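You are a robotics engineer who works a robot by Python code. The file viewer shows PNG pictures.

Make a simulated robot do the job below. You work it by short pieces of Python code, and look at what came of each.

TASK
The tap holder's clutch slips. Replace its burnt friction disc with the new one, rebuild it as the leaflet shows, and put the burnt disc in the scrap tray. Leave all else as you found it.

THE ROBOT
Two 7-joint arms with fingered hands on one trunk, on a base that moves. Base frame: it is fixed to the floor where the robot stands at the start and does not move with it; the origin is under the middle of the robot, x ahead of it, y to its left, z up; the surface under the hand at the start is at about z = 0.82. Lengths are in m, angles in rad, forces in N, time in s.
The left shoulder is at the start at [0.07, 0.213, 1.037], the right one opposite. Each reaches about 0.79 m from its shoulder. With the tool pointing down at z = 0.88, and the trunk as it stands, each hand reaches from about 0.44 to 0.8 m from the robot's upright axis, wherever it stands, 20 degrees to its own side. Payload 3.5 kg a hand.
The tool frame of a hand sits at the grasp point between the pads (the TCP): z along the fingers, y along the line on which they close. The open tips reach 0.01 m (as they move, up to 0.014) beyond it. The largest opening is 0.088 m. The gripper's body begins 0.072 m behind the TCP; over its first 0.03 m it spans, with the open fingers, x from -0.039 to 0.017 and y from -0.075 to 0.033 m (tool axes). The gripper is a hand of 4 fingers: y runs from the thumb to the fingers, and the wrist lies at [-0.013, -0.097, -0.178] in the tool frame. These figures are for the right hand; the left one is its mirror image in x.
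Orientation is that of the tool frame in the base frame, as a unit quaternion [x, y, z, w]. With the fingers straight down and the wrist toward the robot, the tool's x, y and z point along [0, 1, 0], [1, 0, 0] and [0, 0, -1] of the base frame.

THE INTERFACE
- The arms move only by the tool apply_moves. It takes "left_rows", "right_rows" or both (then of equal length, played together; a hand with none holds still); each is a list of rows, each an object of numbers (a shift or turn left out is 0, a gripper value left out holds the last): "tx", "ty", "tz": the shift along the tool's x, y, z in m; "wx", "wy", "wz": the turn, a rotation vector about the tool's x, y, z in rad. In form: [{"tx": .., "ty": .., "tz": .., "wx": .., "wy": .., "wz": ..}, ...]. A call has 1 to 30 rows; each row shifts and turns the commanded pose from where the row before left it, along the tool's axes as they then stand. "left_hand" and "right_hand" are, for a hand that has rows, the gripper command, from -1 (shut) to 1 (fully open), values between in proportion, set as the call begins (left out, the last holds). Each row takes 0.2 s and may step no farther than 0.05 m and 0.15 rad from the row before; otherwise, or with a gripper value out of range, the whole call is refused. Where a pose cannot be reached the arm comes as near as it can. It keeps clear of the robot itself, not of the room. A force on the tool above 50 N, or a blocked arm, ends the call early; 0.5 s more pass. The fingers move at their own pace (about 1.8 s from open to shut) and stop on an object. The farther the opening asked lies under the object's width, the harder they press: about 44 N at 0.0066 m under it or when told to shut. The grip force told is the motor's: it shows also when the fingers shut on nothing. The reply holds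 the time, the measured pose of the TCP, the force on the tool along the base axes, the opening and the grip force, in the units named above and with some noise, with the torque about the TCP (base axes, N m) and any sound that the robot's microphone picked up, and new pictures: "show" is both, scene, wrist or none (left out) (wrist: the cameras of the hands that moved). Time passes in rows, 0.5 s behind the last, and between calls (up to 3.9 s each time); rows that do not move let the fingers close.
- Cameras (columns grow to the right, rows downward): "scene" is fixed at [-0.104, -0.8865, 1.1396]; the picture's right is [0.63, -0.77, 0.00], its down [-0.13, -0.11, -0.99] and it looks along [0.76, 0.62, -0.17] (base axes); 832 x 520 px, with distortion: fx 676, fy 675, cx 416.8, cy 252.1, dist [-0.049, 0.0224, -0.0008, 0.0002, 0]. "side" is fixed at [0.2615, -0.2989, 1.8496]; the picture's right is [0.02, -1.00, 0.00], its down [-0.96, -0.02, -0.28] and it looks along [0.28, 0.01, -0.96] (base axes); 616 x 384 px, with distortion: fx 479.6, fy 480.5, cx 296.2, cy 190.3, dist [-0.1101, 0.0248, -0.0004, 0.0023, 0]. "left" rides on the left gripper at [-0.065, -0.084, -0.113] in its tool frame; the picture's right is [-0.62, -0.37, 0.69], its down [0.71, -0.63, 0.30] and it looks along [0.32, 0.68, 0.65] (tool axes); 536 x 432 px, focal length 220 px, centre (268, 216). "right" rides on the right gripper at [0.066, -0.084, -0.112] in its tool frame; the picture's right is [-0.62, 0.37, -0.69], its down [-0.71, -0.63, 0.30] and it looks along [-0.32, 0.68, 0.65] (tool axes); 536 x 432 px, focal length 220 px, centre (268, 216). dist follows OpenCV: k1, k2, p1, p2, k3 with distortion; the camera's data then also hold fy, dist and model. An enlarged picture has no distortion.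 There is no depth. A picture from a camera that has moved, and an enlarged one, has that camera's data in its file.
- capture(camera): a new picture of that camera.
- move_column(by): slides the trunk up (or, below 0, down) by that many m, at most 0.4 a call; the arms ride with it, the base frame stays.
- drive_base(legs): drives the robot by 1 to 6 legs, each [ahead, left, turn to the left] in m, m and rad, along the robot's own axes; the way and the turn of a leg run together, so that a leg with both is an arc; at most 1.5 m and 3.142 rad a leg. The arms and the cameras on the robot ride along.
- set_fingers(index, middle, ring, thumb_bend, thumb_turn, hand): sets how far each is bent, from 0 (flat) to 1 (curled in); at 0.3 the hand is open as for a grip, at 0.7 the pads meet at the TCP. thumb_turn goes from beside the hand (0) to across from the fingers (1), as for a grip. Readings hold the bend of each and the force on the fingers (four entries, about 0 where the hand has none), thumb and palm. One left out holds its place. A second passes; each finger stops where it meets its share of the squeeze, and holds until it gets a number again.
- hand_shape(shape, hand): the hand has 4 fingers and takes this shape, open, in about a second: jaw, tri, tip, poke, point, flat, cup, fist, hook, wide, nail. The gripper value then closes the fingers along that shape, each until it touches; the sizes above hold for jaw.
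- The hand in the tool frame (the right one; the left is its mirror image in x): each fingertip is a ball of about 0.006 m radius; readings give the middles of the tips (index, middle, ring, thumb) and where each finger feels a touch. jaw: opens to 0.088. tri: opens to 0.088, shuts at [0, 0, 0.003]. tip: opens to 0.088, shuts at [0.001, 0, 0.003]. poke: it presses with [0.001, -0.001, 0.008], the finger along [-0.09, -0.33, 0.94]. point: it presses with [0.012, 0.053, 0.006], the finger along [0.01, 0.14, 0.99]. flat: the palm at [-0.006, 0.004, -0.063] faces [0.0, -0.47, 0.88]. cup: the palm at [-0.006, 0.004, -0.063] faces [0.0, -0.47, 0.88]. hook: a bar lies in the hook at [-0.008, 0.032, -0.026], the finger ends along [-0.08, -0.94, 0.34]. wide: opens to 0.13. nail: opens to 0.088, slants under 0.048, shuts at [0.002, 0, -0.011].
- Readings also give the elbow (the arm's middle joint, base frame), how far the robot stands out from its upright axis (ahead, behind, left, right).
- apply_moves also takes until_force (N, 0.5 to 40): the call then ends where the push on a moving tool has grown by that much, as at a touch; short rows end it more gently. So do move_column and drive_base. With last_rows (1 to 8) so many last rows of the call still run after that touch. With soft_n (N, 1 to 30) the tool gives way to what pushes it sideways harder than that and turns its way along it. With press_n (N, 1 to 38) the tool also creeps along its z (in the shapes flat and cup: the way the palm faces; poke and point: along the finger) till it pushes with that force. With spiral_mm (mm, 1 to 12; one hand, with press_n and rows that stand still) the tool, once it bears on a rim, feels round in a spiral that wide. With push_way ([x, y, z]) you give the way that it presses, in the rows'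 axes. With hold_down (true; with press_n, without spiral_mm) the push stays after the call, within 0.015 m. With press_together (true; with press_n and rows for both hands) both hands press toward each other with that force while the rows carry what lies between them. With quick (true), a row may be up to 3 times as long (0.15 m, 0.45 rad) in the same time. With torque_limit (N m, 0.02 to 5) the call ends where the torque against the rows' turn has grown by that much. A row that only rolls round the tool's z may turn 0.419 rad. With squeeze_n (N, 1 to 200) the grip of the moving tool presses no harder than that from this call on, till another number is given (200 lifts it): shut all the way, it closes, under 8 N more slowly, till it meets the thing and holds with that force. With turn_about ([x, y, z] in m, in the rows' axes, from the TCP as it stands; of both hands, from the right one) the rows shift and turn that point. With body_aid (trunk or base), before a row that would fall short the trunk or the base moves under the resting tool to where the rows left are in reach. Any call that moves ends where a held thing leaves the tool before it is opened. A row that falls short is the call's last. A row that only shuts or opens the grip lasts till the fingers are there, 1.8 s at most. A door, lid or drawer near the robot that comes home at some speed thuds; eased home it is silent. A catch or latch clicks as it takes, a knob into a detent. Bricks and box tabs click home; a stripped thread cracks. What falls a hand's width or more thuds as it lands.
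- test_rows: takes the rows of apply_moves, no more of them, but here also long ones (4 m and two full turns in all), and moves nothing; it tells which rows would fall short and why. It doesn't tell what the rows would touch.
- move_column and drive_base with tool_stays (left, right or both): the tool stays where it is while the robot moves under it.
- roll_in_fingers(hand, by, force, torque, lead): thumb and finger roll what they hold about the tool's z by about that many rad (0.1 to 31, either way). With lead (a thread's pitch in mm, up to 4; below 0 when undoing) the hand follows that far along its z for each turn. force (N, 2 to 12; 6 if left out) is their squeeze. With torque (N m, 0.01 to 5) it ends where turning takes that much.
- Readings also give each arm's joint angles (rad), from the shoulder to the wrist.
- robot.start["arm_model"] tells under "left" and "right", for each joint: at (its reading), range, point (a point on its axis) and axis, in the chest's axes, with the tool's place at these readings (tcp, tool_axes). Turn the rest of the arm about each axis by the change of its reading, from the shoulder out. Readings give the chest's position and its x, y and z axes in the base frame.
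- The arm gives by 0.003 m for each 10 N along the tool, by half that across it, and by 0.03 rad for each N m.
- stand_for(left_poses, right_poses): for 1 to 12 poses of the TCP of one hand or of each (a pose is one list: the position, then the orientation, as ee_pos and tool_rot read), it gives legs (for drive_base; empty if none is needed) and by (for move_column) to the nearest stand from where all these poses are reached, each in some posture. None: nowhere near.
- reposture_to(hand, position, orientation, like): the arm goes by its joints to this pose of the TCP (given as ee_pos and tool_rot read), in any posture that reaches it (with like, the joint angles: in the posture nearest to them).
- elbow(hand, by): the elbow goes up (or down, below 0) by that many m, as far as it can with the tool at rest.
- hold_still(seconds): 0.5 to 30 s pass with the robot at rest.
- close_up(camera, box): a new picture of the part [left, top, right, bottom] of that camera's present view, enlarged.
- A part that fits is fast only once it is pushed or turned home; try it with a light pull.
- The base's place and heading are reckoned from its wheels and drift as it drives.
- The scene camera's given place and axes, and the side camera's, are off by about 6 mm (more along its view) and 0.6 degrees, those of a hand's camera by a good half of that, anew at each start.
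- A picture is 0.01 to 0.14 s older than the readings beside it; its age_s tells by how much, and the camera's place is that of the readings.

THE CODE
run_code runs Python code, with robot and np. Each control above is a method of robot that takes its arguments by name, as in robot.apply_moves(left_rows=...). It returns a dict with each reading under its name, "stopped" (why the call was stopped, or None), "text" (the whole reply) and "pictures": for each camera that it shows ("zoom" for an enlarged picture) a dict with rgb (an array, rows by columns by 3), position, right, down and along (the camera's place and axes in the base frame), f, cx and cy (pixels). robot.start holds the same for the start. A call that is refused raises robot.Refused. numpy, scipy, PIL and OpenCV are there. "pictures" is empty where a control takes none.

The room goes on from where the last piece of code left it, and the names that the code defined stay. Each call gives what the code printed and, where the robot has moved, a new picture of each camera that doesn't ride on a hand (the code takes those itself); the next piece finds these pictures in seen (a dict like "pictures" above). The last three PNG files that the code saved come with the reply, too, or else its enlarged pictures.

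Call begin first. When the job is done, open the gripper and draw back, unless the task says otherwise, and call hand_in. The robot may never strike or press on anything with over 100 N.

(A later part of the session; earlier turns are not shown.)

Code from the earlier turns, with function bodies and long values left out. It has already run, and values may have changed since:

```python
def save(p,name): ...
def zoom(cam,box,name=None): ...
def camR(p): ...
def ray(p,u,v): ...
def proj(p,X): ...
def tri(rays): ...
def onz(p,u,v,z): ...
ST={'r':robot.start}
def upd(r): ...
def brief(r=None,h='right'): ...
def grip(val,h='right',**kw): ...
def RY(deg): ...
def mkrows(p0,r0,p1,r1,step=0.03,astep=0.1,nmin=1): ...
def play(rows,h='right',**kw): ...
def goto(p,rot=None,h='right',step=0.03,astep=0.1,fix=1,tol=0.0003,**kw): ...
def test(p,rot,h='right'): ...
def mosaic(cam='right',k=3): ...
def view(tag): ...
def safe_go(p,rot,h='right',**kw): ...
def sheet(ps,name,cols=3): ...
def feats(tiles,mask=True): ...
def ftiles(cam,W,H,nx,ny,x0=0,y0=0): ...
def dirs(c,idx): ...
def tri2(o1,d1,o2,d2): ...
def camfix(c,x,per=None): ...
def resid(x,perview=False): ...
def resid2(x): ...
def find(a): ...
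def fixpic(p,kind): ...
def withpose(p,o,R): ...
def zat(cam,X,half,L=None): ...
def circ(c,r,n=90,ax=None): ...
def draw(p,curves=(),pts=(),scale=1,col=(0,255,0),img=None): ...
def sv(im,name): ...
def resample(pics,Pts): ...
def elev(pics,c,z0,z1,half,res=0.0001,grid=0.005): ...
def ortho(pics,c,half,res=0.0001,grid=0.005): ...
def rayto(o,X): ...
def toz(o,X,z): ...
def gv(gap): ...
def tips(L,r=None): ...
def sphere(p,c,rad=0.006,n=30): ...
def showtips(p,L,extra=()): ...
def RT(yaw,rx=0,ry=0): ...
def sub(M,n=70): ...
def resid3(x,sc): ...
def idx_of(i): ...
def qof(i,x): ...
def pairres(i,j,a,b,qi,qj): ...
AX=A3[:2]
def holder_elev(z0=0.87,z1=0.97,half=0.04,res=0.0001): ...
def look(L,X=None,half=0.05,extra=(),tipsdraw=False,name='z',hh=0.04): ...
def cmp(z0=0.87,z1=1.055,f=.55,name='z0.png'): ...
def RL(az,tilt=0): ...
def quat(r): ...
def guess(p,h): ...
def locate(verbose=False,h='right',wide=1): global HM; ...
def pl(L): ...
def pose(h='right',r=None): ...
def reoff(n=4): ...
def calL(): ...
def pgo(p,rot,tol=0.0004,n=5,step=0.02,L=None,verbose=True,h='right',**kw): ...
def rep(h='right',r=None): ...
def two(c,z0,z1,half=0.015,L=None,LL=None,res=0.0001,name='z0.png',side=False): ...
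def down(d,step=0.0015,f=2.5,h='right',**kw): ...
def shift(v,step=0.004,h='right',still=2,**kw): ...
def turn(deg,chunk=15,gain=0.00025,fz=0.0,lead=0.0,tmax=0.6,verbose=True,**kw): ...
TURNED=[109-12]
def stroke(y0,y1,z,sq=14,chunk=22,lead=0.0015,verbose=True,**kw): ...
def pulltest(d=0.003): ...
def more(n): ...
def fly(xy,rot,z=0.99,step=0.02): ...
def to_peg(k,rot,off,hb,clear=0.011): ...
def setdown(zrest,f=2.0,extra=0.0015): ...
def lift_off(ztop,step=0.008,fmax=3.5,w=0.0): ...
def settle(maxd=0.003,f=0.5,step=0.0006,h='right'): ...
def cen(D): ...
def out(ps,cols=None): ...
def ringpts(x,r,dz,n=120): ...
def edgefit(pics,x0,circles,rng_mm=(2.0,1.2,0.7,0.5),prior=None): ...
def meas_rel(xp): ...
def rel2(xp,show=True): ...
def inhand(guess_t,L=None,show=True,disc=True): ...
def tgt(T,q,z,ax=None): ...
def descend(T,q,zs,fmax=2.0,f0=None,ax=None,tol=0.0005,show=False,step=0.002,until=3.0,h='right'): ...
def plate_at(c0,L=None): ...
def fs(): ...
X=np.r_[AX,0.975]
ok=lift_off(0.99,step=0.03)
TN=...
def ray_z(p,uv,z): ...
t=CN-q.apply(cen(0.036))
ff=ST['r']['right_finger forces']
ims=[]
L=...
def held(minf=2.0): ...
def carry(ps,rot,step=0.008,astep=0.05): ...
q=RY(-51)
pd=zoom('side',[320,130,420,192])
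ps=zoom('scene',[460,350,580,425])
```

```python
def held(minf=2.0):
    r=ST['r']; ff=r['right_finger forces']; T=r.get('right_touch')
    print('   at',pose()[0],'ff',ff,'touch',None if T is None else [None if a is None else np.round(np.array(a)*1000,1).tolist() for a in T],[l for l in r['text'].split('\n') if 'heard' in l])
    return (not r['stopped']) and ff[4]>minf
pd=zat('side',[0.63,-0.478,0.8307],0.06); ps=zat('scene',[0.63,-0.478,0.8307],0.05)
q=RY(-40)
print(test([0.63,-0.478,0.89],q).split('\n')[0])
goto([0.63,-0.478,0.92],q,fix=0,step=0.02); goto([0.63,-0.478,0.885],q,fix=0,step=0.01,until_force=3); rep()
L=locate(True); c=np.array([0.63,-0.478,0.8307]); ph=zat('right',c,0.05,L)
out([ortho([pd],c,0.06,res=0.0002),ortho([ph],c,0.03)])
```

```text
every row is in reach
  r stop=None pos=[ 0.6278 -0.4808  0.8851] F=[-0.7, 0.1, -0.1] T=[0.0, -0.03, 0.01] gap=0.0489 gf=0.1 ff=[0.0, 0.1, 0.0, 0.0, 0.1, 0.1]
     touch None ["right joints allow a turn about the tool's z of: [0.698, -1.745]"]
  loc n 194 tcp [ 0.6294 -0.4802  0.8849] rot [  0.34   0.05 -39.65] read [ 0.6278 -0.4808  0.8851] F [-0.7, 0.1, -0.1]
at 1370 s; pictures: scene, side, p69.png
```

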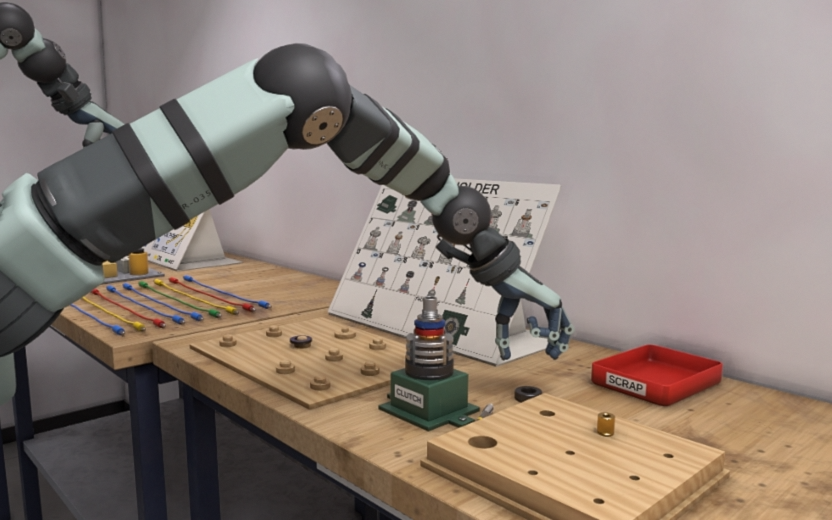

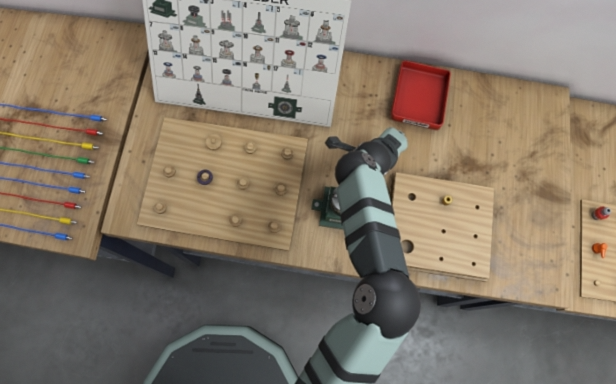

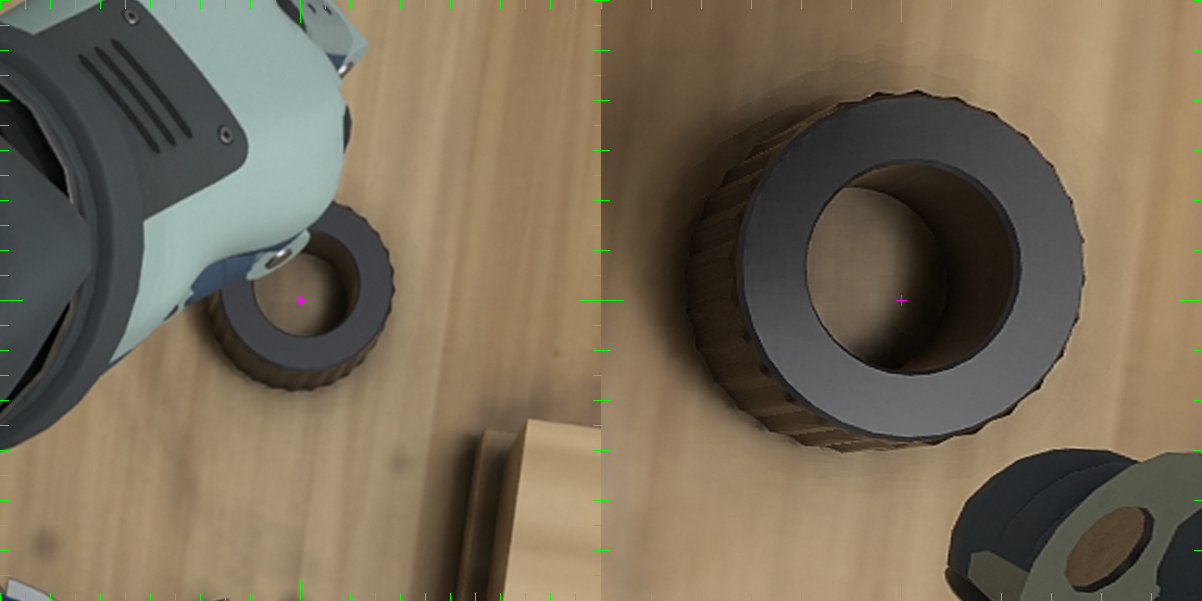

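```python
CN=np.array([0.6333,-0.4792,0.8247]); q=RY(-63); t=CN-q.apply([0,-0.0003,0])
print(test([*t[:2],0.87],q).split('\n')[0]); print(test([*t[:2],0.83],q).split('\n')[0])
goto([*t[:2],0.87],q,fix=0,step=0.01,until_force=3)
L=pgo([*t[:2],0.842],q,tol=0.0005,step=0.005,until_force=3)
L=pgo([*t[:2],0.8298],q,tol=0.0005,step=0.002,L=L,until_force=2.5); rep(); fs()
grip(gv(0.040)); fs()
grip(-1,squeeze_n=5.5); upd(robot.hold_still(seconds=1.5)); rep(); fs()
def handzoom():
    return zoom('right',[215,165,335,262])
NIM=[]
ff=ST['r']['right_finger forces']
if min(ff[0],ff[1])>1.5:
    NIM.append(handzoom())
    shift([0,0,0.004],step=0.001); held(); NIM.append(handzoom())
    for k in range(4):
        shift([0.012,0.02,0],step=0.006); held()
        shift([-0.012,-0.02,0],step=0.006); 
        if not held(): break
    NIM.append(handzoom())
    out(NIM)
```

```text
every row is in reach
every row is in reach
  loc n 41 tcp [ 0.6334 -0.4789  0.8425] rot [ -0.39  -0.38 -63.02] read [ 0.6317 -0.4791  0.8423] F [-0.4, 0.0, 0.2]
  loc n 45 tcp [ 0.6334 -0.479   0.83  ] rot [ -0.05   0.1  -63.03] read [ 0.6312 -0.4799  0.83  ] F [0.1, 0.1, -0.9]
  r stop=None pos=[ 0.6312 -0.4799  0.83  ] F=[0.1, 0.1, -0.9] T=[0.01, 0.01, 0.03] gap=0.0489 gf=0.0 ff=[0.1, 0.1, 0.0, 0.0, 0.0, 0.0]
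     touch None ["right joints allow a turn about the tool's z of: [0.349, -2.094]"]
[0.47, 0.48, 0.95, 0.5, 1.0] [[0.0081, 0.031, 0.0034], [-0.0075, 0.0306, 0.0032], [-0.0215, -0.0064, -0.0473], [0.0002, -0.0315, 0.002]] [0.1, 0.1, 0.0, 0.0, 0.0, 0.0] 0.0489 0.0
[0.52, 0.52, 0.95, 0.53, 1.0] [[0.0065, 0.0255, 0.0039], [-0.0074, 0.0269, 0.0033], [-0.0211, -0.0054, -0.0463], [-0.0004, -0.0269, 0.0021]] [0.1, 0.0, 0.0, 0.0, 0.0, 0.0] 0.039 0.1
  r stop=None pos=[ 0.6312 -0.4799  0.83  ] F=[-0.04, -0.38, -0.05] T=[0.0, -0.01, -0.01] gap=0.0283 gf=5.3 ff=[3.1, 2.8, 0.0, 0.0, 6.0, 0.1]
     touch [[0.0068, 0.0167, 0.0031], [-0.0044, 0.0161, 0.0028], None, [0.0007, -0.0171, 0.002]] []
[0.57, 0.58, 1.0, 0.56, 1.0] [[0.0075, 0.0201, 0.0033], [-0.0075, 0.0189, 0.0034], [-0.0205, -0.0049, -0.0543], [0.0, -0.0215, 0.002]] [3.1, 2.8, 0.0, 0.0, 6.0, 0.1] 0.0283 5.3
   at [ 0.6338 -0.4798  0.8332] ff [3.1, 2.8, 0.0, 0.0, 5.9, 0.0] touch [[6.7, 15.2, 4.5], [-5.7, 16.5, 3.8], None, [1.3, -17.0, 2.3]] []
   at [ 0.6451 -0.46    0.8346] ff [3.1, 2.8, 0.0, 0.1, 5.9, 0.0] touch [[7.0, 15.9, 2.9], [-5.5, 16.2, 3.6], None, [1.0, -16.9, 2.3]] []
   at [ 0.6317 -0.48    0.8351] ff [3.2, 2.8, 0.0, 0.1, 6.0, 0.0] touch [[7.3, 15.6, 4.5], [-4.9, 16.5, 2.9], None, [1.3, -17.0, 1.5]] []
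   at [ 0.6436 -0.4592  0.8342] ff [3.4, 2.0, 0.0, 0.0, 5.6, 0.0] touch [[6.3, 15.7, 2.7], [-6.0, 15.4, 3.7], None, [1.0, -16.3, 1.9]] []
   at [ 0.6334 -0.48    0.8361] ff [3.2, 2.2, 0.0, 0.0, 5.6, 0.0] touch [[6.9, 16.3, 3.0], [-5.0, 15.0, 4.0], None, [1.6, -17.4, 2.2]] []
   at [ 0.6457 -0.4598  0.8333] ff [3.4, 3.0, 0.0, 0.1, 6.1, 0.1] touch [[7.0, 16.5, 3.8], [-4.9, 15.1, 3.8], None, [0.9, -16.5, 2.2]] []
   at [ 0.6324 -0.4795  0.8336] ff [3.5, 3.0, 0.0, 0.1, 6.1, 0.0] touch [[6.9, 15.9, 4.3], [-5.3, 14.9, 3.9], None, [0.4, -16.8, 1.5]] []
   at [ 0.644  -0.46    0.8358] ff [3.6, 3.0, 0.1, 0.0, 6.1, 0.0] touch [[7.2, 15.6, 3.7], [-4.9, 14.8, 4.0], None, [0.9, -17.8, 1.6]] []
   at [ 0.6333 -0.4799  0.8341] ff [3.4, 3.0, 0.1, 0.0, 6.1, 0.0] touch [[6.8, 15.6, 4.3], [-5.0, 15.8, 4.4], None, [0.7, -17.5, 2.0]] []
at 1393 s; pictures: scene, side, p70.png
```

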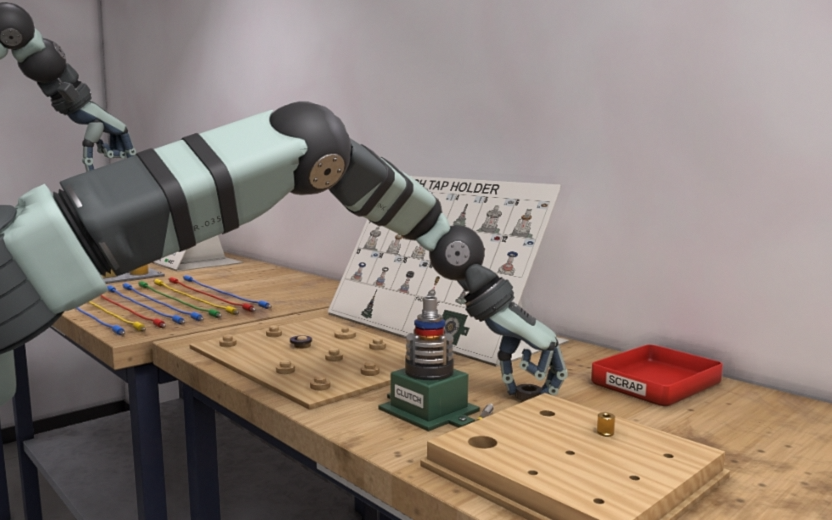

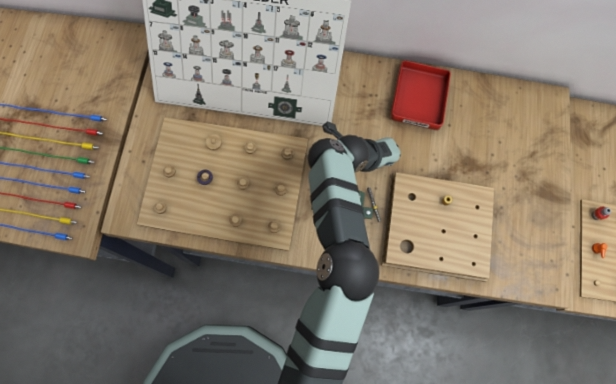

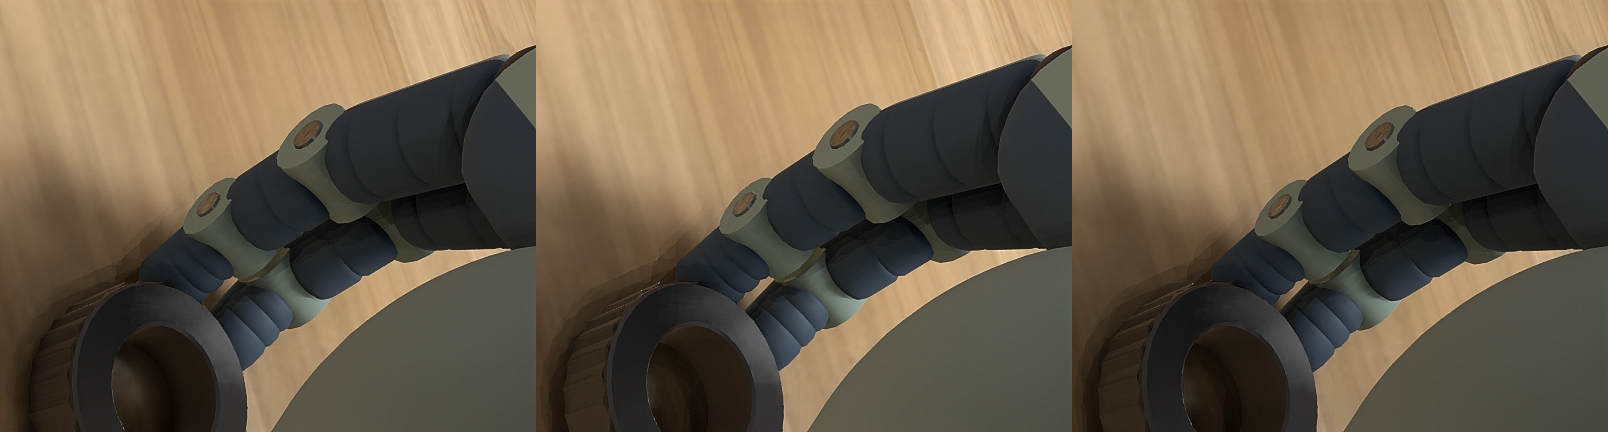

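```python
def handzoom(): return zoom('right',[190,205,310,302])
NIM=[handzoom()]; t0=ST['r']['time']; FFS=[]
p0=np.array([0.636,-0.465,0.834]); goto(p0,q,fix=0,step=0.005)
good=True
for k in range(14):
    for v in ([0.01,0.015,0.012],[-0.01,-0.015,-0.012]):
        r=shift(v,step=0.008,still=3); FFS.append(r['right_finger forces'])
        if r['stopped'] or r['right_finger forces'][4]<2: good=False; break
    if not good: break
    if k%4==3: goto(p0,q,fix=0,step=0.005); held()
print(good,ST['r']['time']-t0); print(np.array(FFS)[:,[0,1,4]].T)
NIM.append(handzoom()); out(NIM)
```

```text
at [ 0.6365 -0.4643  0.8349] ff [3.6, 2.5, 0.0, 0.0, 5.6, 0.1] touch [[7.2, 16.4, 4.3], [-5.2, 15.7, 4.1], None, [0.1, -16.6, 2.0]] []
   at [ 0.6359 -0.4653  0.8324] ff [3.8, 2.5, 0.0, 0.0, 5.9, 0.0] touch [[6.2, 16.1, 3.8], [-5.1, 14.9, 2.9], None, [0.7, -17.2, 1.7]] []
   at [ 0.6347 -0.466   0.8362] ff [3.7, 2.5, 0.0, 0.0, 5.9, 0.0] touch [[6.4, 16.2, 3.6], [-4.8, 15.2, 3.1], None, [2.0, -17.2, 2.7]] []
True 39.700000000000045
[[3.5 3.3 3.5 3.1 3.9 3.2 3.1 3.6 3.4 3.  3.2 3.1 3.4 3.7 3.7 3.8 3.8 3.7 3.7 3.3 3.7 3.8 3.6 3.7 3.7 3.5 3.4 3.3]
 [3.1 2.7 2.7 3.1 2.  2.  2.  2.5 2.3 2.3 2.5 2.7 2.9 2.6 2.6 2.6 2.6 2.6 2.6 2.6 1.7 1.7 2.7 2.6 2.7 2.6 2.4 2.4]
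 [6.  5.6 5.9 5.7 5.8 5.1 5.1 5.6 5.3 5.3 5.7 5.3 5.9 5.9 5.9 5.9 5.8 5.8 5.8 5.7 5.4 5.6 5.8 5.8 5.9 5.9 5.9 5.9]]
at 1433 s; pictures: scene, side, p71.png
```

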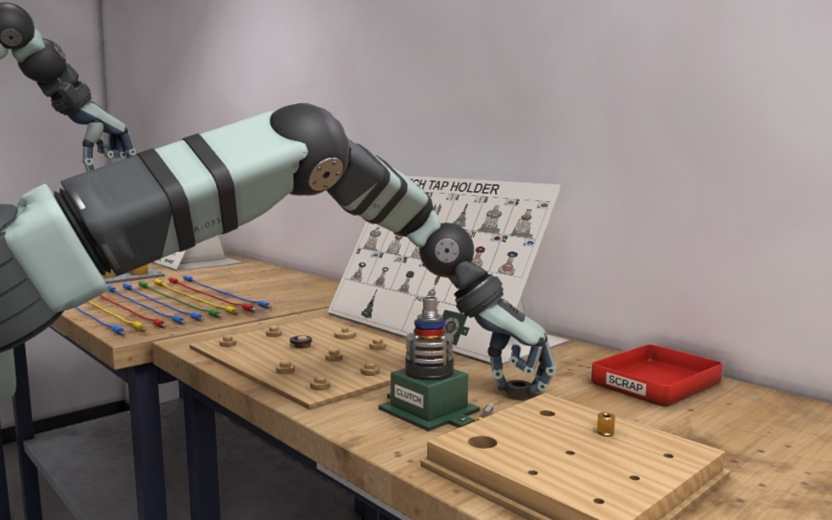

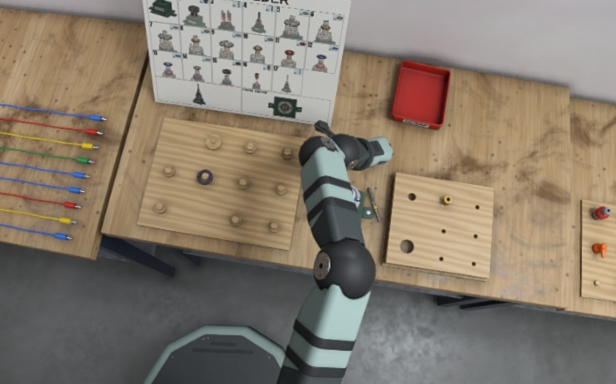

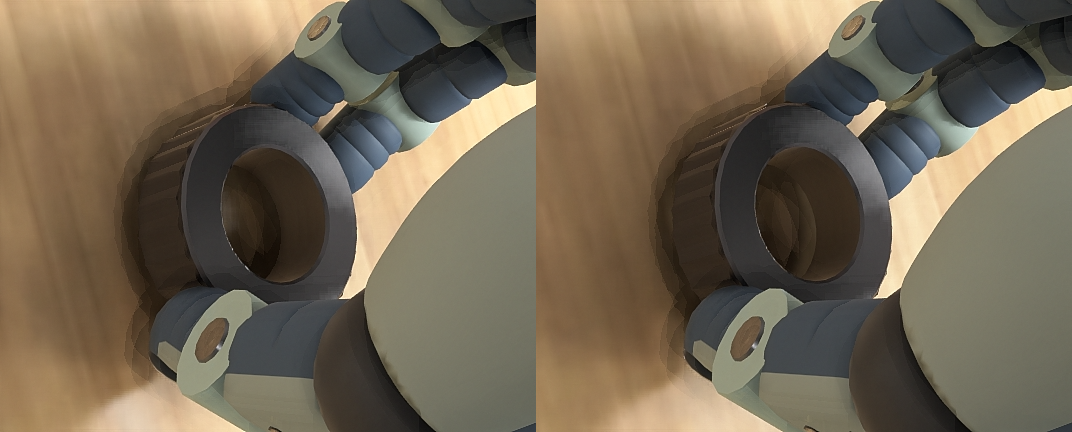

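```python
q=RY(-51)
ok=carry([[0.61,-0.44,0.90],[0.58,-0.42,0.985]],q,step=0.010)
TN=np.array([0.0008,0.0003,0.0112])
if ok: ok=carry([tgt(TN,q,0.974)],q)
if ok:
    L=pgo(tgt(TN,q,0.966),q,tol=0.0006,step=0.004,n=2); held()
    print((L['p']+L['r'].apply(TN))-np.r_[AX,0])
    ph=zat('right',X,0.034,L)
    out([holder_elev(0.945,0.995,0.03),elev([ph],AX,0.94,1.0,0.025),ortho([ph],[*AX,0.978],0.025)])
```

```text
at [ 0.6106 -0.4422  0.8991] ff [3.7, 3.2, 0.0, 0.0, 5.7, 0.0] touch [[5.3, 14.9, 2.3], [-4.8, 15.4, 3.2], None, [0.2, -16.8, 1.1]] []
   at [ 0.5773 -0.4204  0.9843] ff [3.7, 2.8, 0.1, 0.1, 5.5, 0.0] touch [[6.0, 16.5, 3.2], [-4.7, 14.3, 3.4], None, [0.8, -16.4, 3.2]] []
   at [ 0.5205 -0.4028  0.9838] ff [3.1, 2.1, 0.0, 0.1, 5.2, 0.0] touch [[7.2, 16.0, 3.0], [-6.4, 15.1, 2.9], None, [1.2, -16.8, 3.1]] []
  loc n 599 tcp [ 0.5201 -0.4029  0.9773] rot [  0.02  -0.11 -50.97] read [ 0.5196 -0.4038  0.9787] F [1.2, 0.2, -0.3]
   at [ 0.5196 -0.4038  0.9787] ff [3.0, 2.1, 0.0, 0.0, 5.1, 0.0] touch [[6.6, 15.7, 2.5], [-5.7, 15.1, 2.9], None, [1.2, -17.1, 3.6]] []
[0.0001 0.0002 0.9661]
at 1441 s; pictures: scene, side, p72.png
```

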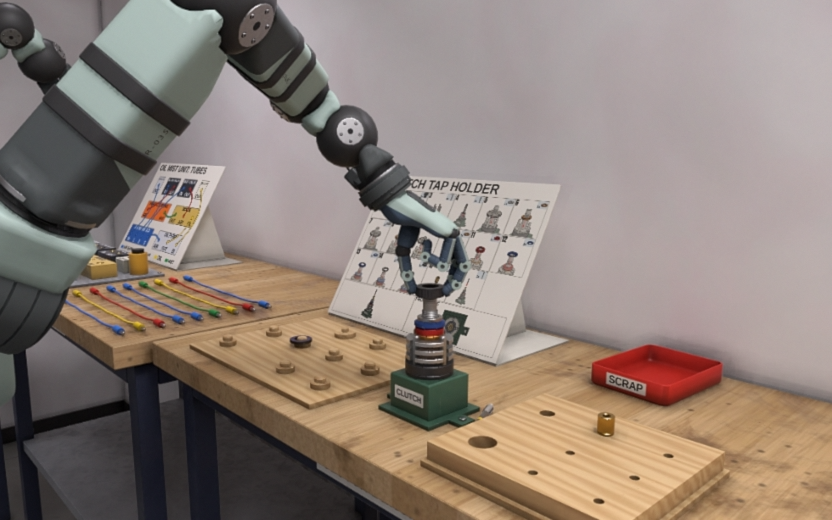

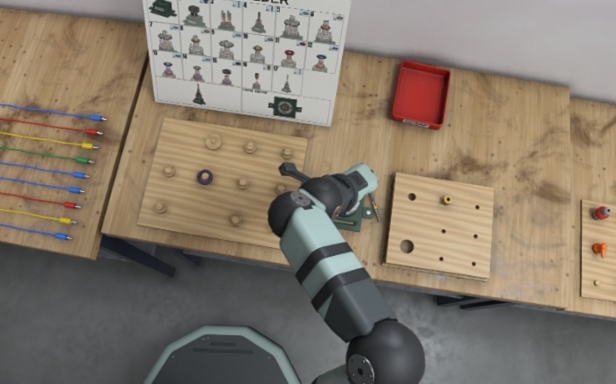

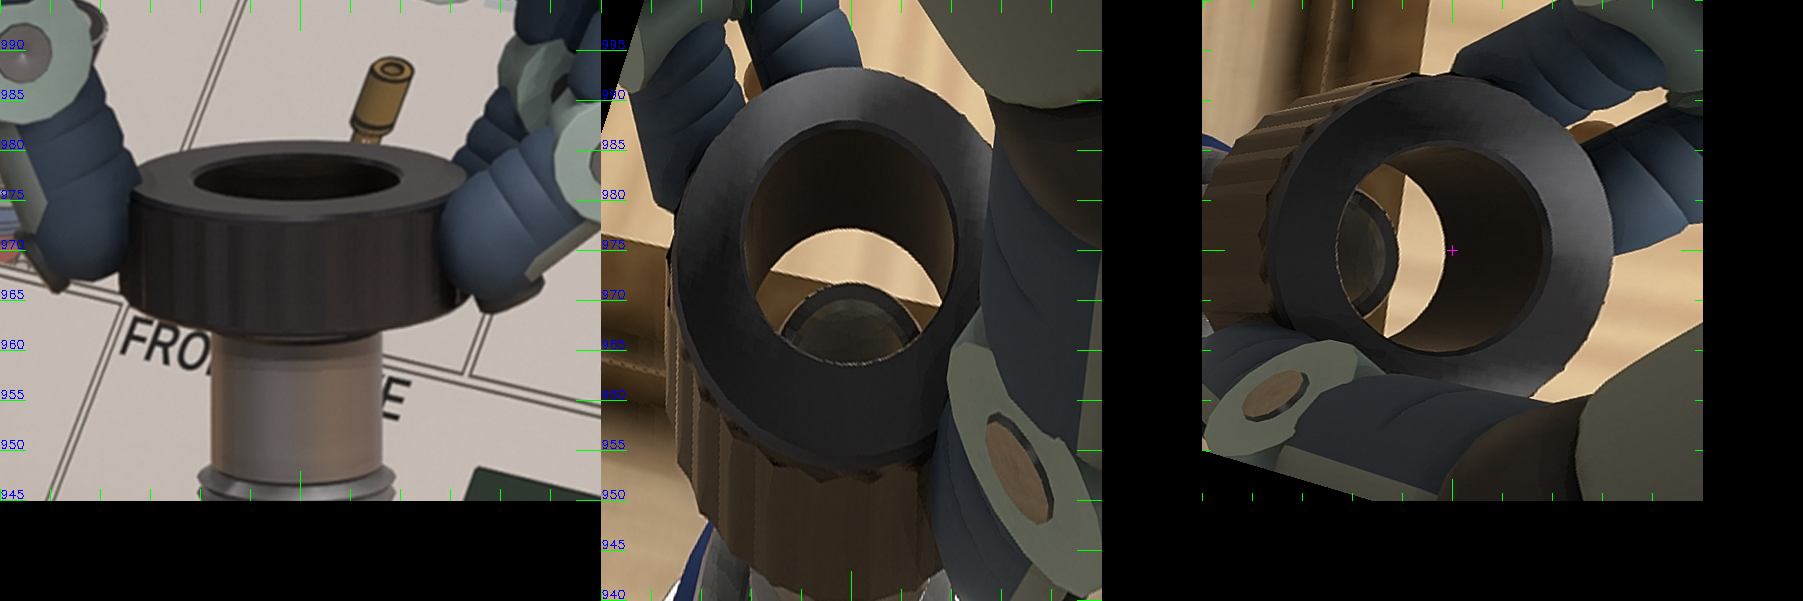

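```python
AXS=np.array([AX[0]-0.0002,AX[1]+0.0003])
F0=np.array([0,0,-0.6])
ok,L=descend(TN,q,[0.960,0.954,0.950,0.948,0.9465,0.9455,0.9445,0.9435],f0=F0,step=0.0015,fmax=1.8,ax=AXS,until=2.5); held()
out([holder_elev(0.925,0.975,0.03)])
```

```text
z 0.9598 off [-0.1146  0.5991] yaw -51.0 n 555 dF [ 0.03 -0.04 -0.26] ff [3.4, 2.5, 0.0, 0.0, 5.6, 0.0] []
  z 0.9551 off [ 0.1742 -0.2489] yaw -51.0 n 587 dF [ 0.07  0.06 -0.17] ff [3.5, 2.6, 0.1, 0.0, 5.6, 0.0] []
  z 0.9494 off [0.4146 0.4006] yaw -51.0 n 590 dF [-0.21  0.11 -0.14] ff [3.4, 2.5, 0.0, 0.0, 5.6, 0.1] []
  z 0.9476 off [0.7203 0.1968] yaw -51.0 n 567 dF [-0.16  0.17  0.04] ff [3.2, 2.5, 0.1, 0.0, 5.7, 0.1] []
  z 0.9460 off [0.5593 0.0283] yaw -51.0 n 631 dF [-0.74  1.21 -1.02] ff [2.8, 2.0, 0.1, 0.0, 5.9, 0.0] []
  z 0.9461 off [ 0.2962 -0.6452] yaw -51.4 n 595 dF [ 0.18  1.49 -0.97] ff [3.0, 1.9, 0.0, 0.1, 5.7, 0.1] []
STOP: stopped in row 2 (right hand): the force on the tool changed by as much as was asked; the commanded pose now lies on the row's line, as far along as the tool got
  z 0.9459 off [-0.6891 -0.7794] yaw -50.9 n 584 dF [1.81 1.28 0.  ] ff [3.6, 2.1, 0.0, 0.0, 5.6, 0.0] []
  halt
   at [ 0.5187 -0.4041  0.9565] ff [3.6, 2.1, 0.0, 0.0, 5.6, 0.0] touch [[6.4, 15.7, 3.7], [-6.2, 15.3, 3.1], None, [1.2, -17.5, 2.2]] []
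at 1454 s; pictures: scene, side, p73.png
```

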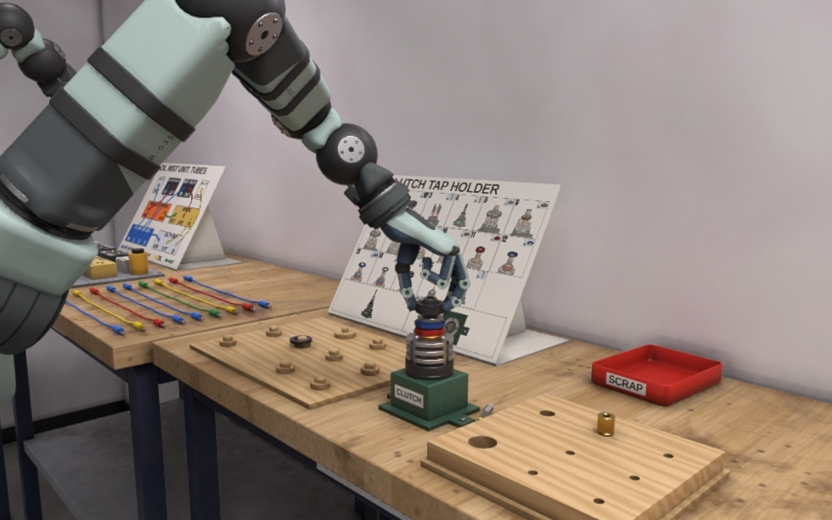

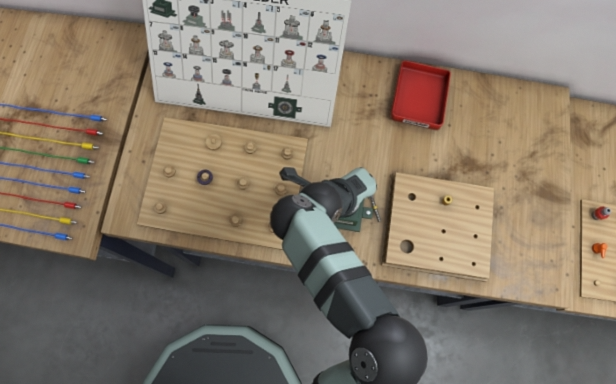

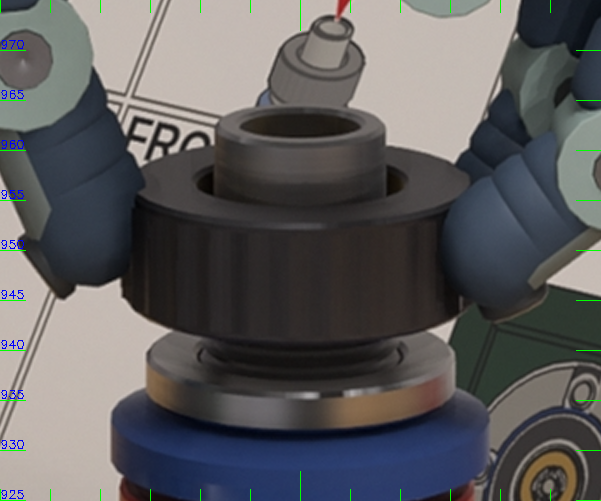

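```python
rep()
TURNED[0]=0
T=turn(-45,chunk=15,lead=0.0015,fz=0.3,tmax=0.15); TURNED[0]-=45
rep()
def nutz(show=False):
    E=holder_elev(0.92,0.97,0.03); return E
out([nutz()])
```

```text
r stop=None pos=[ 0.5187 -0.4041  0.9565] F=[1.81, 1.28, -0.6] T=[0.0, 0.0, 0.03] gap=0.0281 gf=5.8 ff=[3.6, 2.1, 0.0, 0.0, 5.6, 0.0]
     touch [[0.0064, 0.0157, 0.0037], [-0.0062, 0.0153, 0.0031], None, [0.0012, -0.0175, 0.0022]] ["right joints allow a turn about the tool's z of: [3.665, -4.887]"]
  yaw -66 p [ 0.5184 -0.4032  0.958 ] F [0.98, -0.17, -0.31] Tz 0.0 ff [3.6, 2.5, 0.0, 0.0, 5.7, 0.0] []
  yaw -81 p [ 0.518  -0.4039  0.9569] F [-0.04, -1.08, 0.27] Tz 0.0 ff [4.0, 3.2, 0.1, 0.0, 5.5, 0.1] []
  yaw -96 p [ 0.5184 -0.4038  0.9572] F [-0.94, 0.12, -1.22] Tz 0.07 ff [3.3, 2.7, 0.0, 0.0, 5.6, 0.1] []
  r stop=None pos=[ 0.5184 -0.4038  0.9572] F=[-0.94, 0.12, -1.22] T=[0.0, 0.01, 0.07] gap=0.0292 gf=5.5 ff=[3.3, 2.7, 0.0, 0.0, 5.6, 0.1]
     touch [[0.0062, 0.0165, 0.0028], [-0.0046, 0.0147, 0.0032], None, [0.001, -0.0171, 0.0014]] ["right joints allow a turn about the tool's z of: [2.793, -5.585]"]
at 1458 s; pictures: scene, side, p74.png
```

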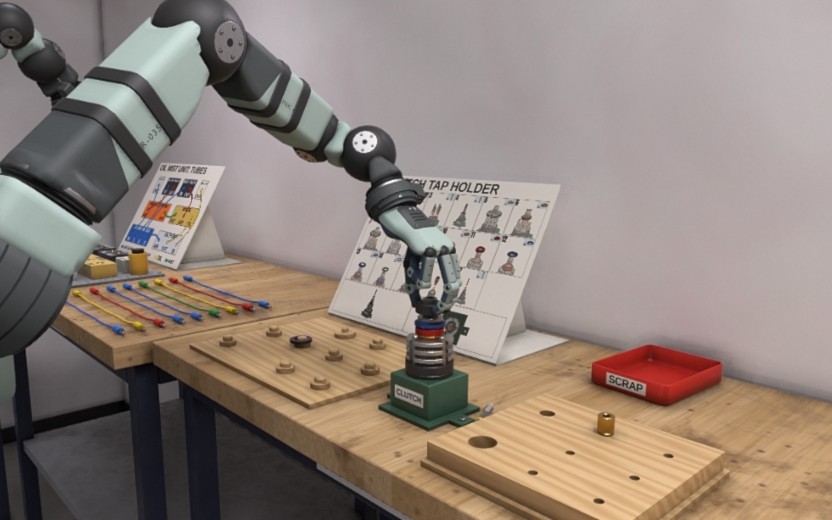

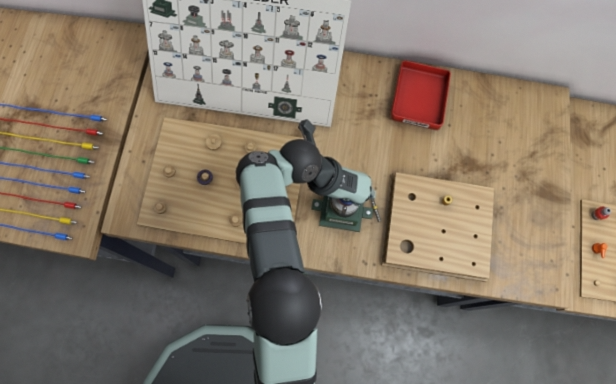

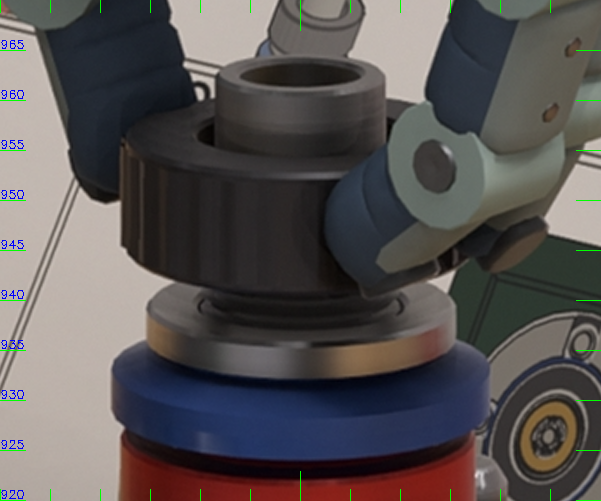

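```python
def zn(): return 0.9453+0.0095+TURNED[0]/360*0.0015
ims=[]
for k in range(4):
    T=stroke(45,-75,zn(),sq=7,chunk=30,tmax=0.15,fz=0.5,verbose=(k==0)); print(k,TURNED[0],T,ST['r']['right_finger forces'],ST['r']['right_mean force'])
    if k in (1,3): ims.append(nutz())
    if len(T)<4 or ST['r']['stopped']: break
out(ims or [nutz()])
```

```text
yaw 15 p [ 0.5201 -0.4039  0.9555] F [0.57, -0.12, -1.9] Tz 0.03 ff [4.4, 3.0, 0.0, 0.0, 6.4, 0.0] []
  yaw -15 p [ 0.5198 -0.4038  0.9553] F [0.78, -0.99, 0.17] Tz -0.01 ff [4.9, 3.5, 0.0, 0.0, 6.5, 0.0] []
  yaw -45 p [ 0.522  -0.4015  0.9545] F [1.93, -1.4, 0.68] Tz 0.04 ff [4.2, 4.9, 0.0, 0.1, 5.6, 0.0] []
  yaw -75 p [ 0.5211 -0.4016  0.9547] F [1.38, -1.44, 0.43] Tz 0.07 ff [3.6, 4.2, 0.0, 0.0, 5.5, 0.0] []
0 -165 [0.03, -0.01, 0.04, 0.07] [3.6, 4.2, 0.0, 0.0, 5.5, 0.0] [1.38, -1.44, 0.43]
1 -285 [0.04, 0.04, 0.04, 0.05] [4.4, 3.7, 0.1, 0.1, 6.0, 0.0] [-0.74, -2.18, -1.21]
2 -405 [0.02, 0.06, 0.02, 0.03] [4.1, 3.5, 0.0, 0.0, 7.1, 0.0] [-0.49, -0.75, 0.78]
3 -525 [-0.01, 0.03, 0.01, -0.02] [4.1, 4.6, 0.0, 0.0, 6.1, 0.0] [0.93, -2.12, 0.29]
at 1535 s; pictures: scene, side, p75.png
```

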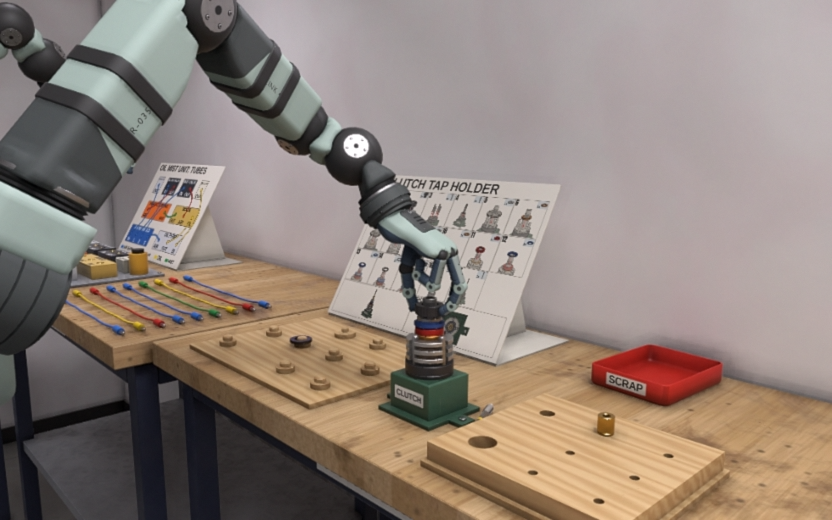

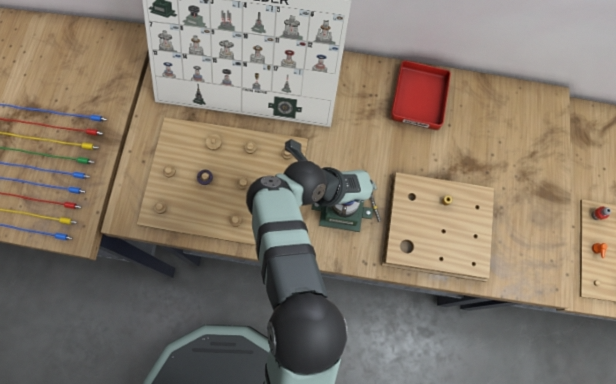

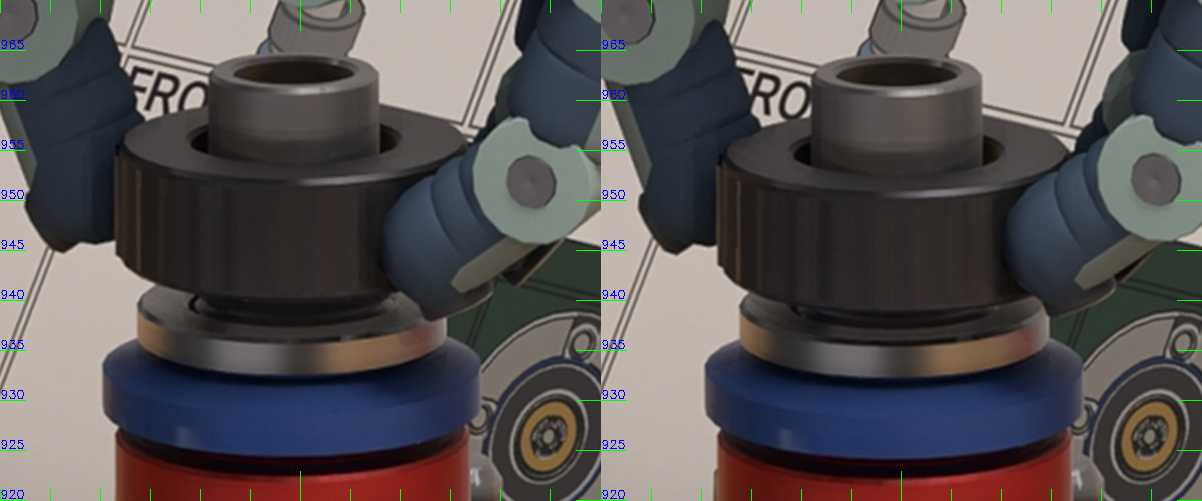

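```python
def zn(): return 0.9453+0.0098+TURNED[0]/360*0.0015
ims=[]
for k in range(6):
    T=stroke(45,-75,zn(),sq=7,chunk=30,tmax=0.15,fz=0.3,verbose=False); print(k,TURNED[0],T,ST['r']['right_finger forces'],ST['r']['right_mean force'])
    if k in (2,5): ims.append(nutz())
    if len(T)<4 or ST['r']['stopped']: break
out(ims or [nutz()])
```

```text
0 -645 [0.06, 0.02, 0.04, 0.04] [3.6, 3.2, 0.0, 0.0, 6.6, 0.0] [0.27, -0.16, -0.13]
1 -765 [0.0, 0.03, 0.05, 0.02] [2.9, 3.9, 0.0, 0.0, 4.3, 0.1] [1.71, -1.14, -0.17]
2 -885 [0.02, 0.08, 0.05, 0.04] [4.4, 3.7, 0.0, 0.0, 5.8, 0.0] [2.39, -0.57, -0.01]
3 -1005 [0.03, 0.01, -0.02, 0.05] [3.6, 3.5, 0.1, 0.0, 7.0, 0.0] [-1.64, -0.58, -0.24]
4 -1125 [0.04, 0.01, 0.07, 0.02] [3.3, 1.6, 0.0, 0.0, 4.8, 0.1] [-0.12, -0.58, 1.64]
5 -1245 [0.04, 0.0, 0.04, 0.02] [4.9, 3.7, 0.1, 0.1, 5.8, 0.0] [-0.13, -2.0, 0.23]
at 1653 s; pictures: scene, side, p76.png
```

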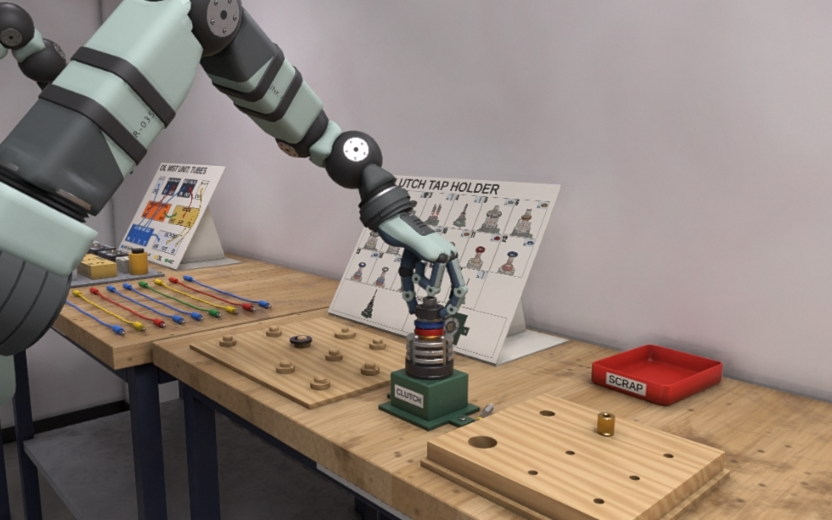

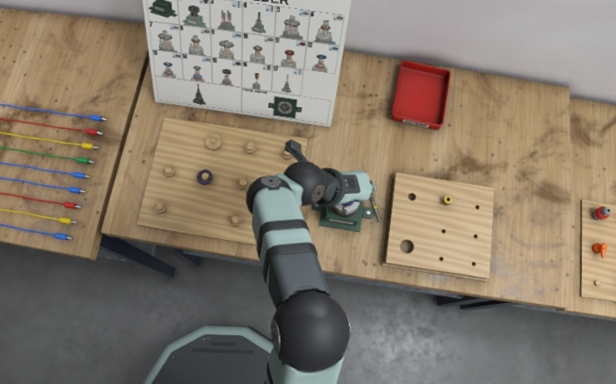

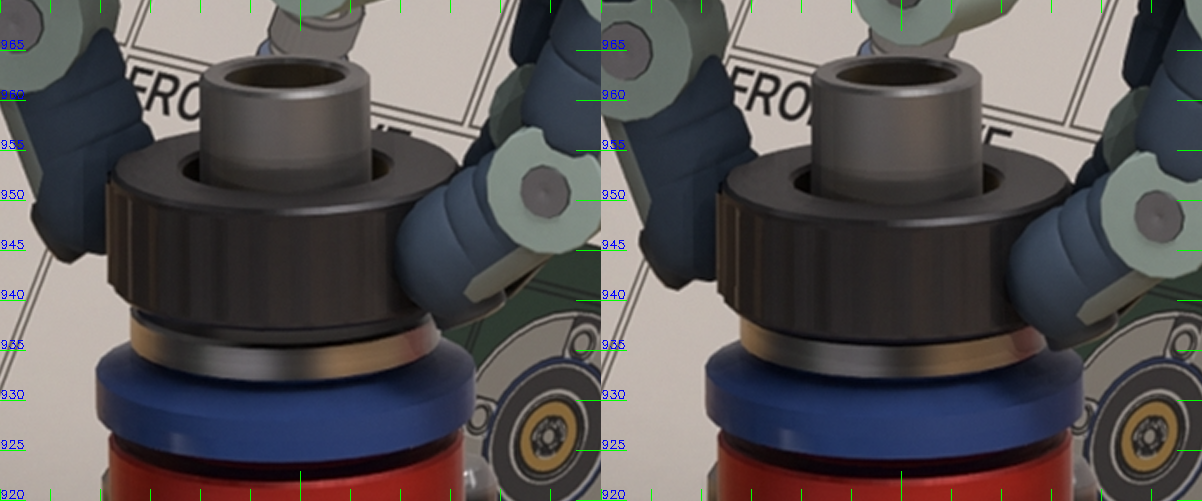

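```python
ims=[]
for k in range(2):
    T=stroke(45,-75,zn(),sq=13,chunk=15,tmax=0.22,fz=0.3,verbose=False); print(k,TURNED[0],T,ST['r']['right_finger forces'],ST['r']['right_mean force'])
    ims.append(holder_elev(0.88,0.97,0.035))
    if len(T)<8 or ST['r']['stopped']: break
out(ims)
```

```text
0 -1365 [0.02, 0.02, 0.04, 0.01, 0.03, 0.02, 0.06, 0.03] [9.2, 6.3, 0.0, 0.1, 11.9, 0.0] [1.52, -1.16, 0.3]
1 -1485 [0.04, 0.07, 0.09, 0.13, 0.14, 0.16, 0.18, 0.19] [6.0, 9.5, 0.0, 0.0, 11.3, 0.0] [1.71, -2.31, -0.03]
at 1695 s; pictures: scene, side, p77.png
```

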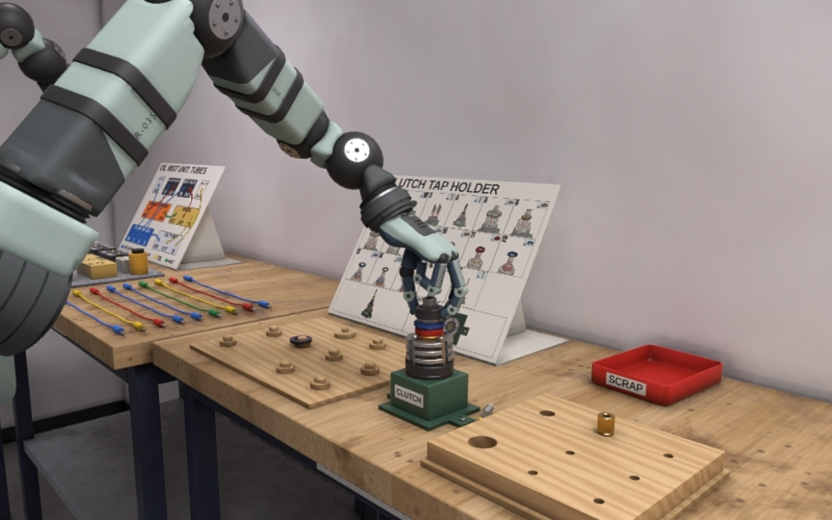

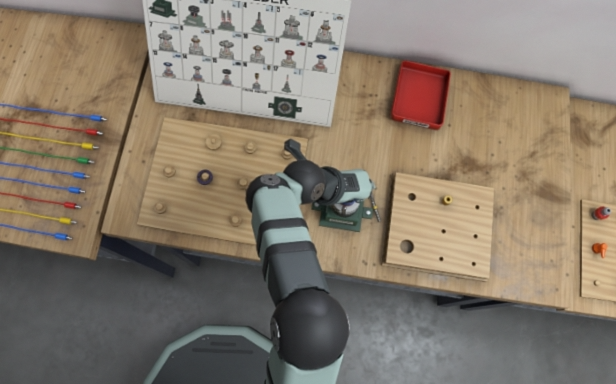

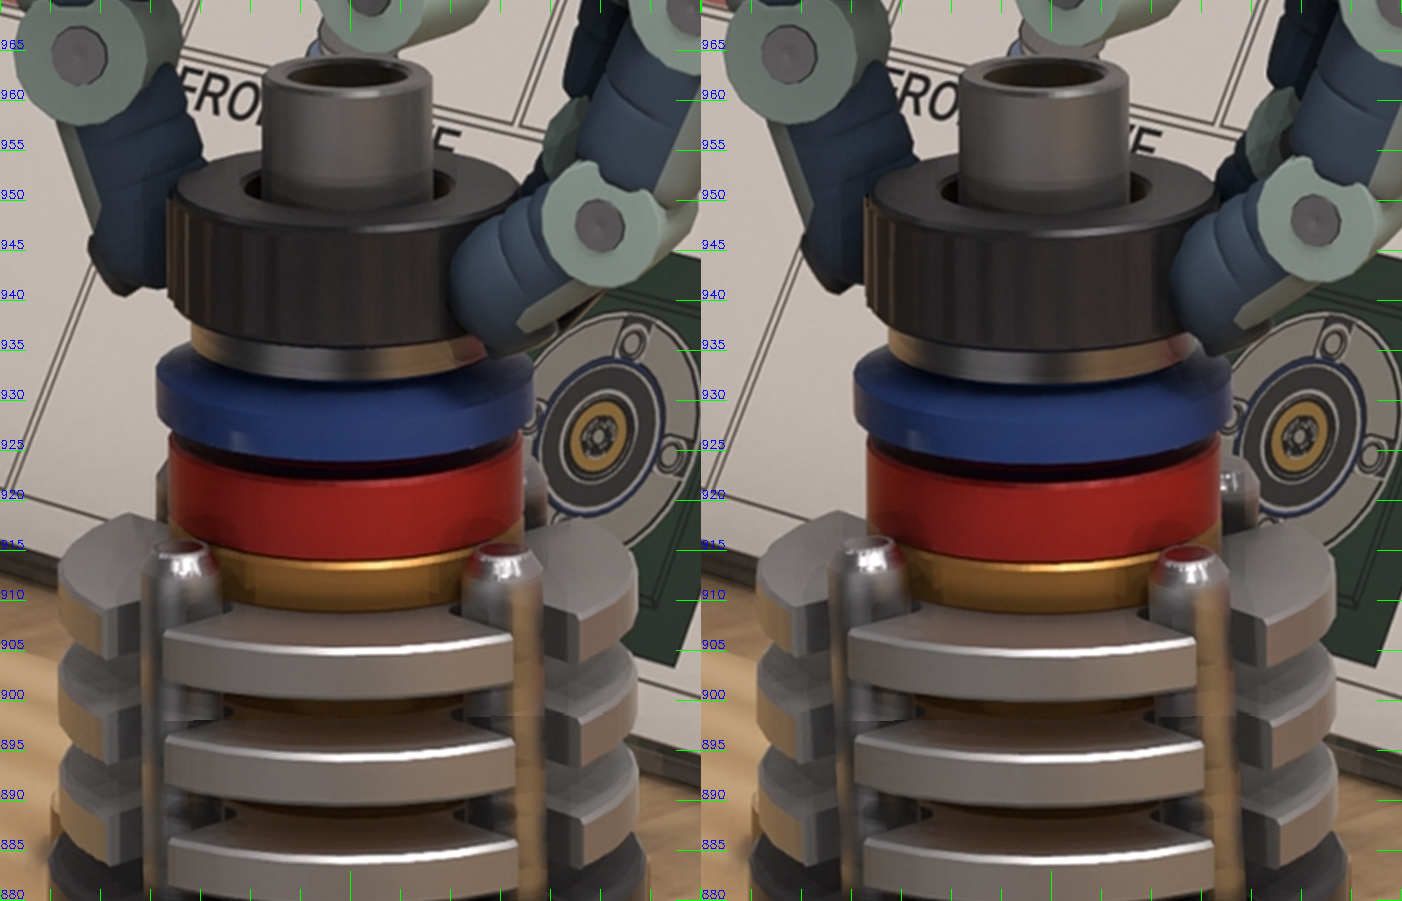

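```python
T=stroke(10,-60,zn(),sq=16,chunk=10,tmax=0.265,fz=0.0,verbose=True); print(T)
E1=holder_elev(0.87,0.97,0.04)
grip(gv(0.05)); shift([0,0,0.05],step=0.01)
cmp(0.87,0.97,1.0)
```

```text
yaw 0 p [ 0.5214 -0.4015  0.9504] F [0.62, 2.58, 0.21] Tz 0.12 ff [8.1, 7.9, 0.0, 0.0, 14.1, 0.0] []
  yaw -9 p [ 0.5214 -0.4016  0.9506] F [1.16, 2.48, 0.15] Tz 0.22 ff [8.0, 8.3, 0.1, 0.1, 13.8, 0.0] []
  yaw -20 p [ 0.5201 -0.4001  0.9491] F [0.89, 0.0, 0.27] Tz 0.24 ff [7.1, 8.9, 0.0, 0.1, 14.3, 0.1] []
  yaw -29 p [ 0.5205 -0.3996  0.949 ] F [1.59, -1.06, 0.93] Tz 0.22 ff [7.7, 9.9, 0.1, 0.0, 14.5, 0.1] []
  yaw -39 p [ 0.5222 -0.401   0.9503] F [0.19, 2.3, 0.17] Tz 0.27 ff [10.1, 8.6, 0.0, 0.1, 16.8, 0.1] []
[0.12, 0.22, 0.24, 0.22, 0.27]
at 1713 s; pictures: scene, side, z0.png
```

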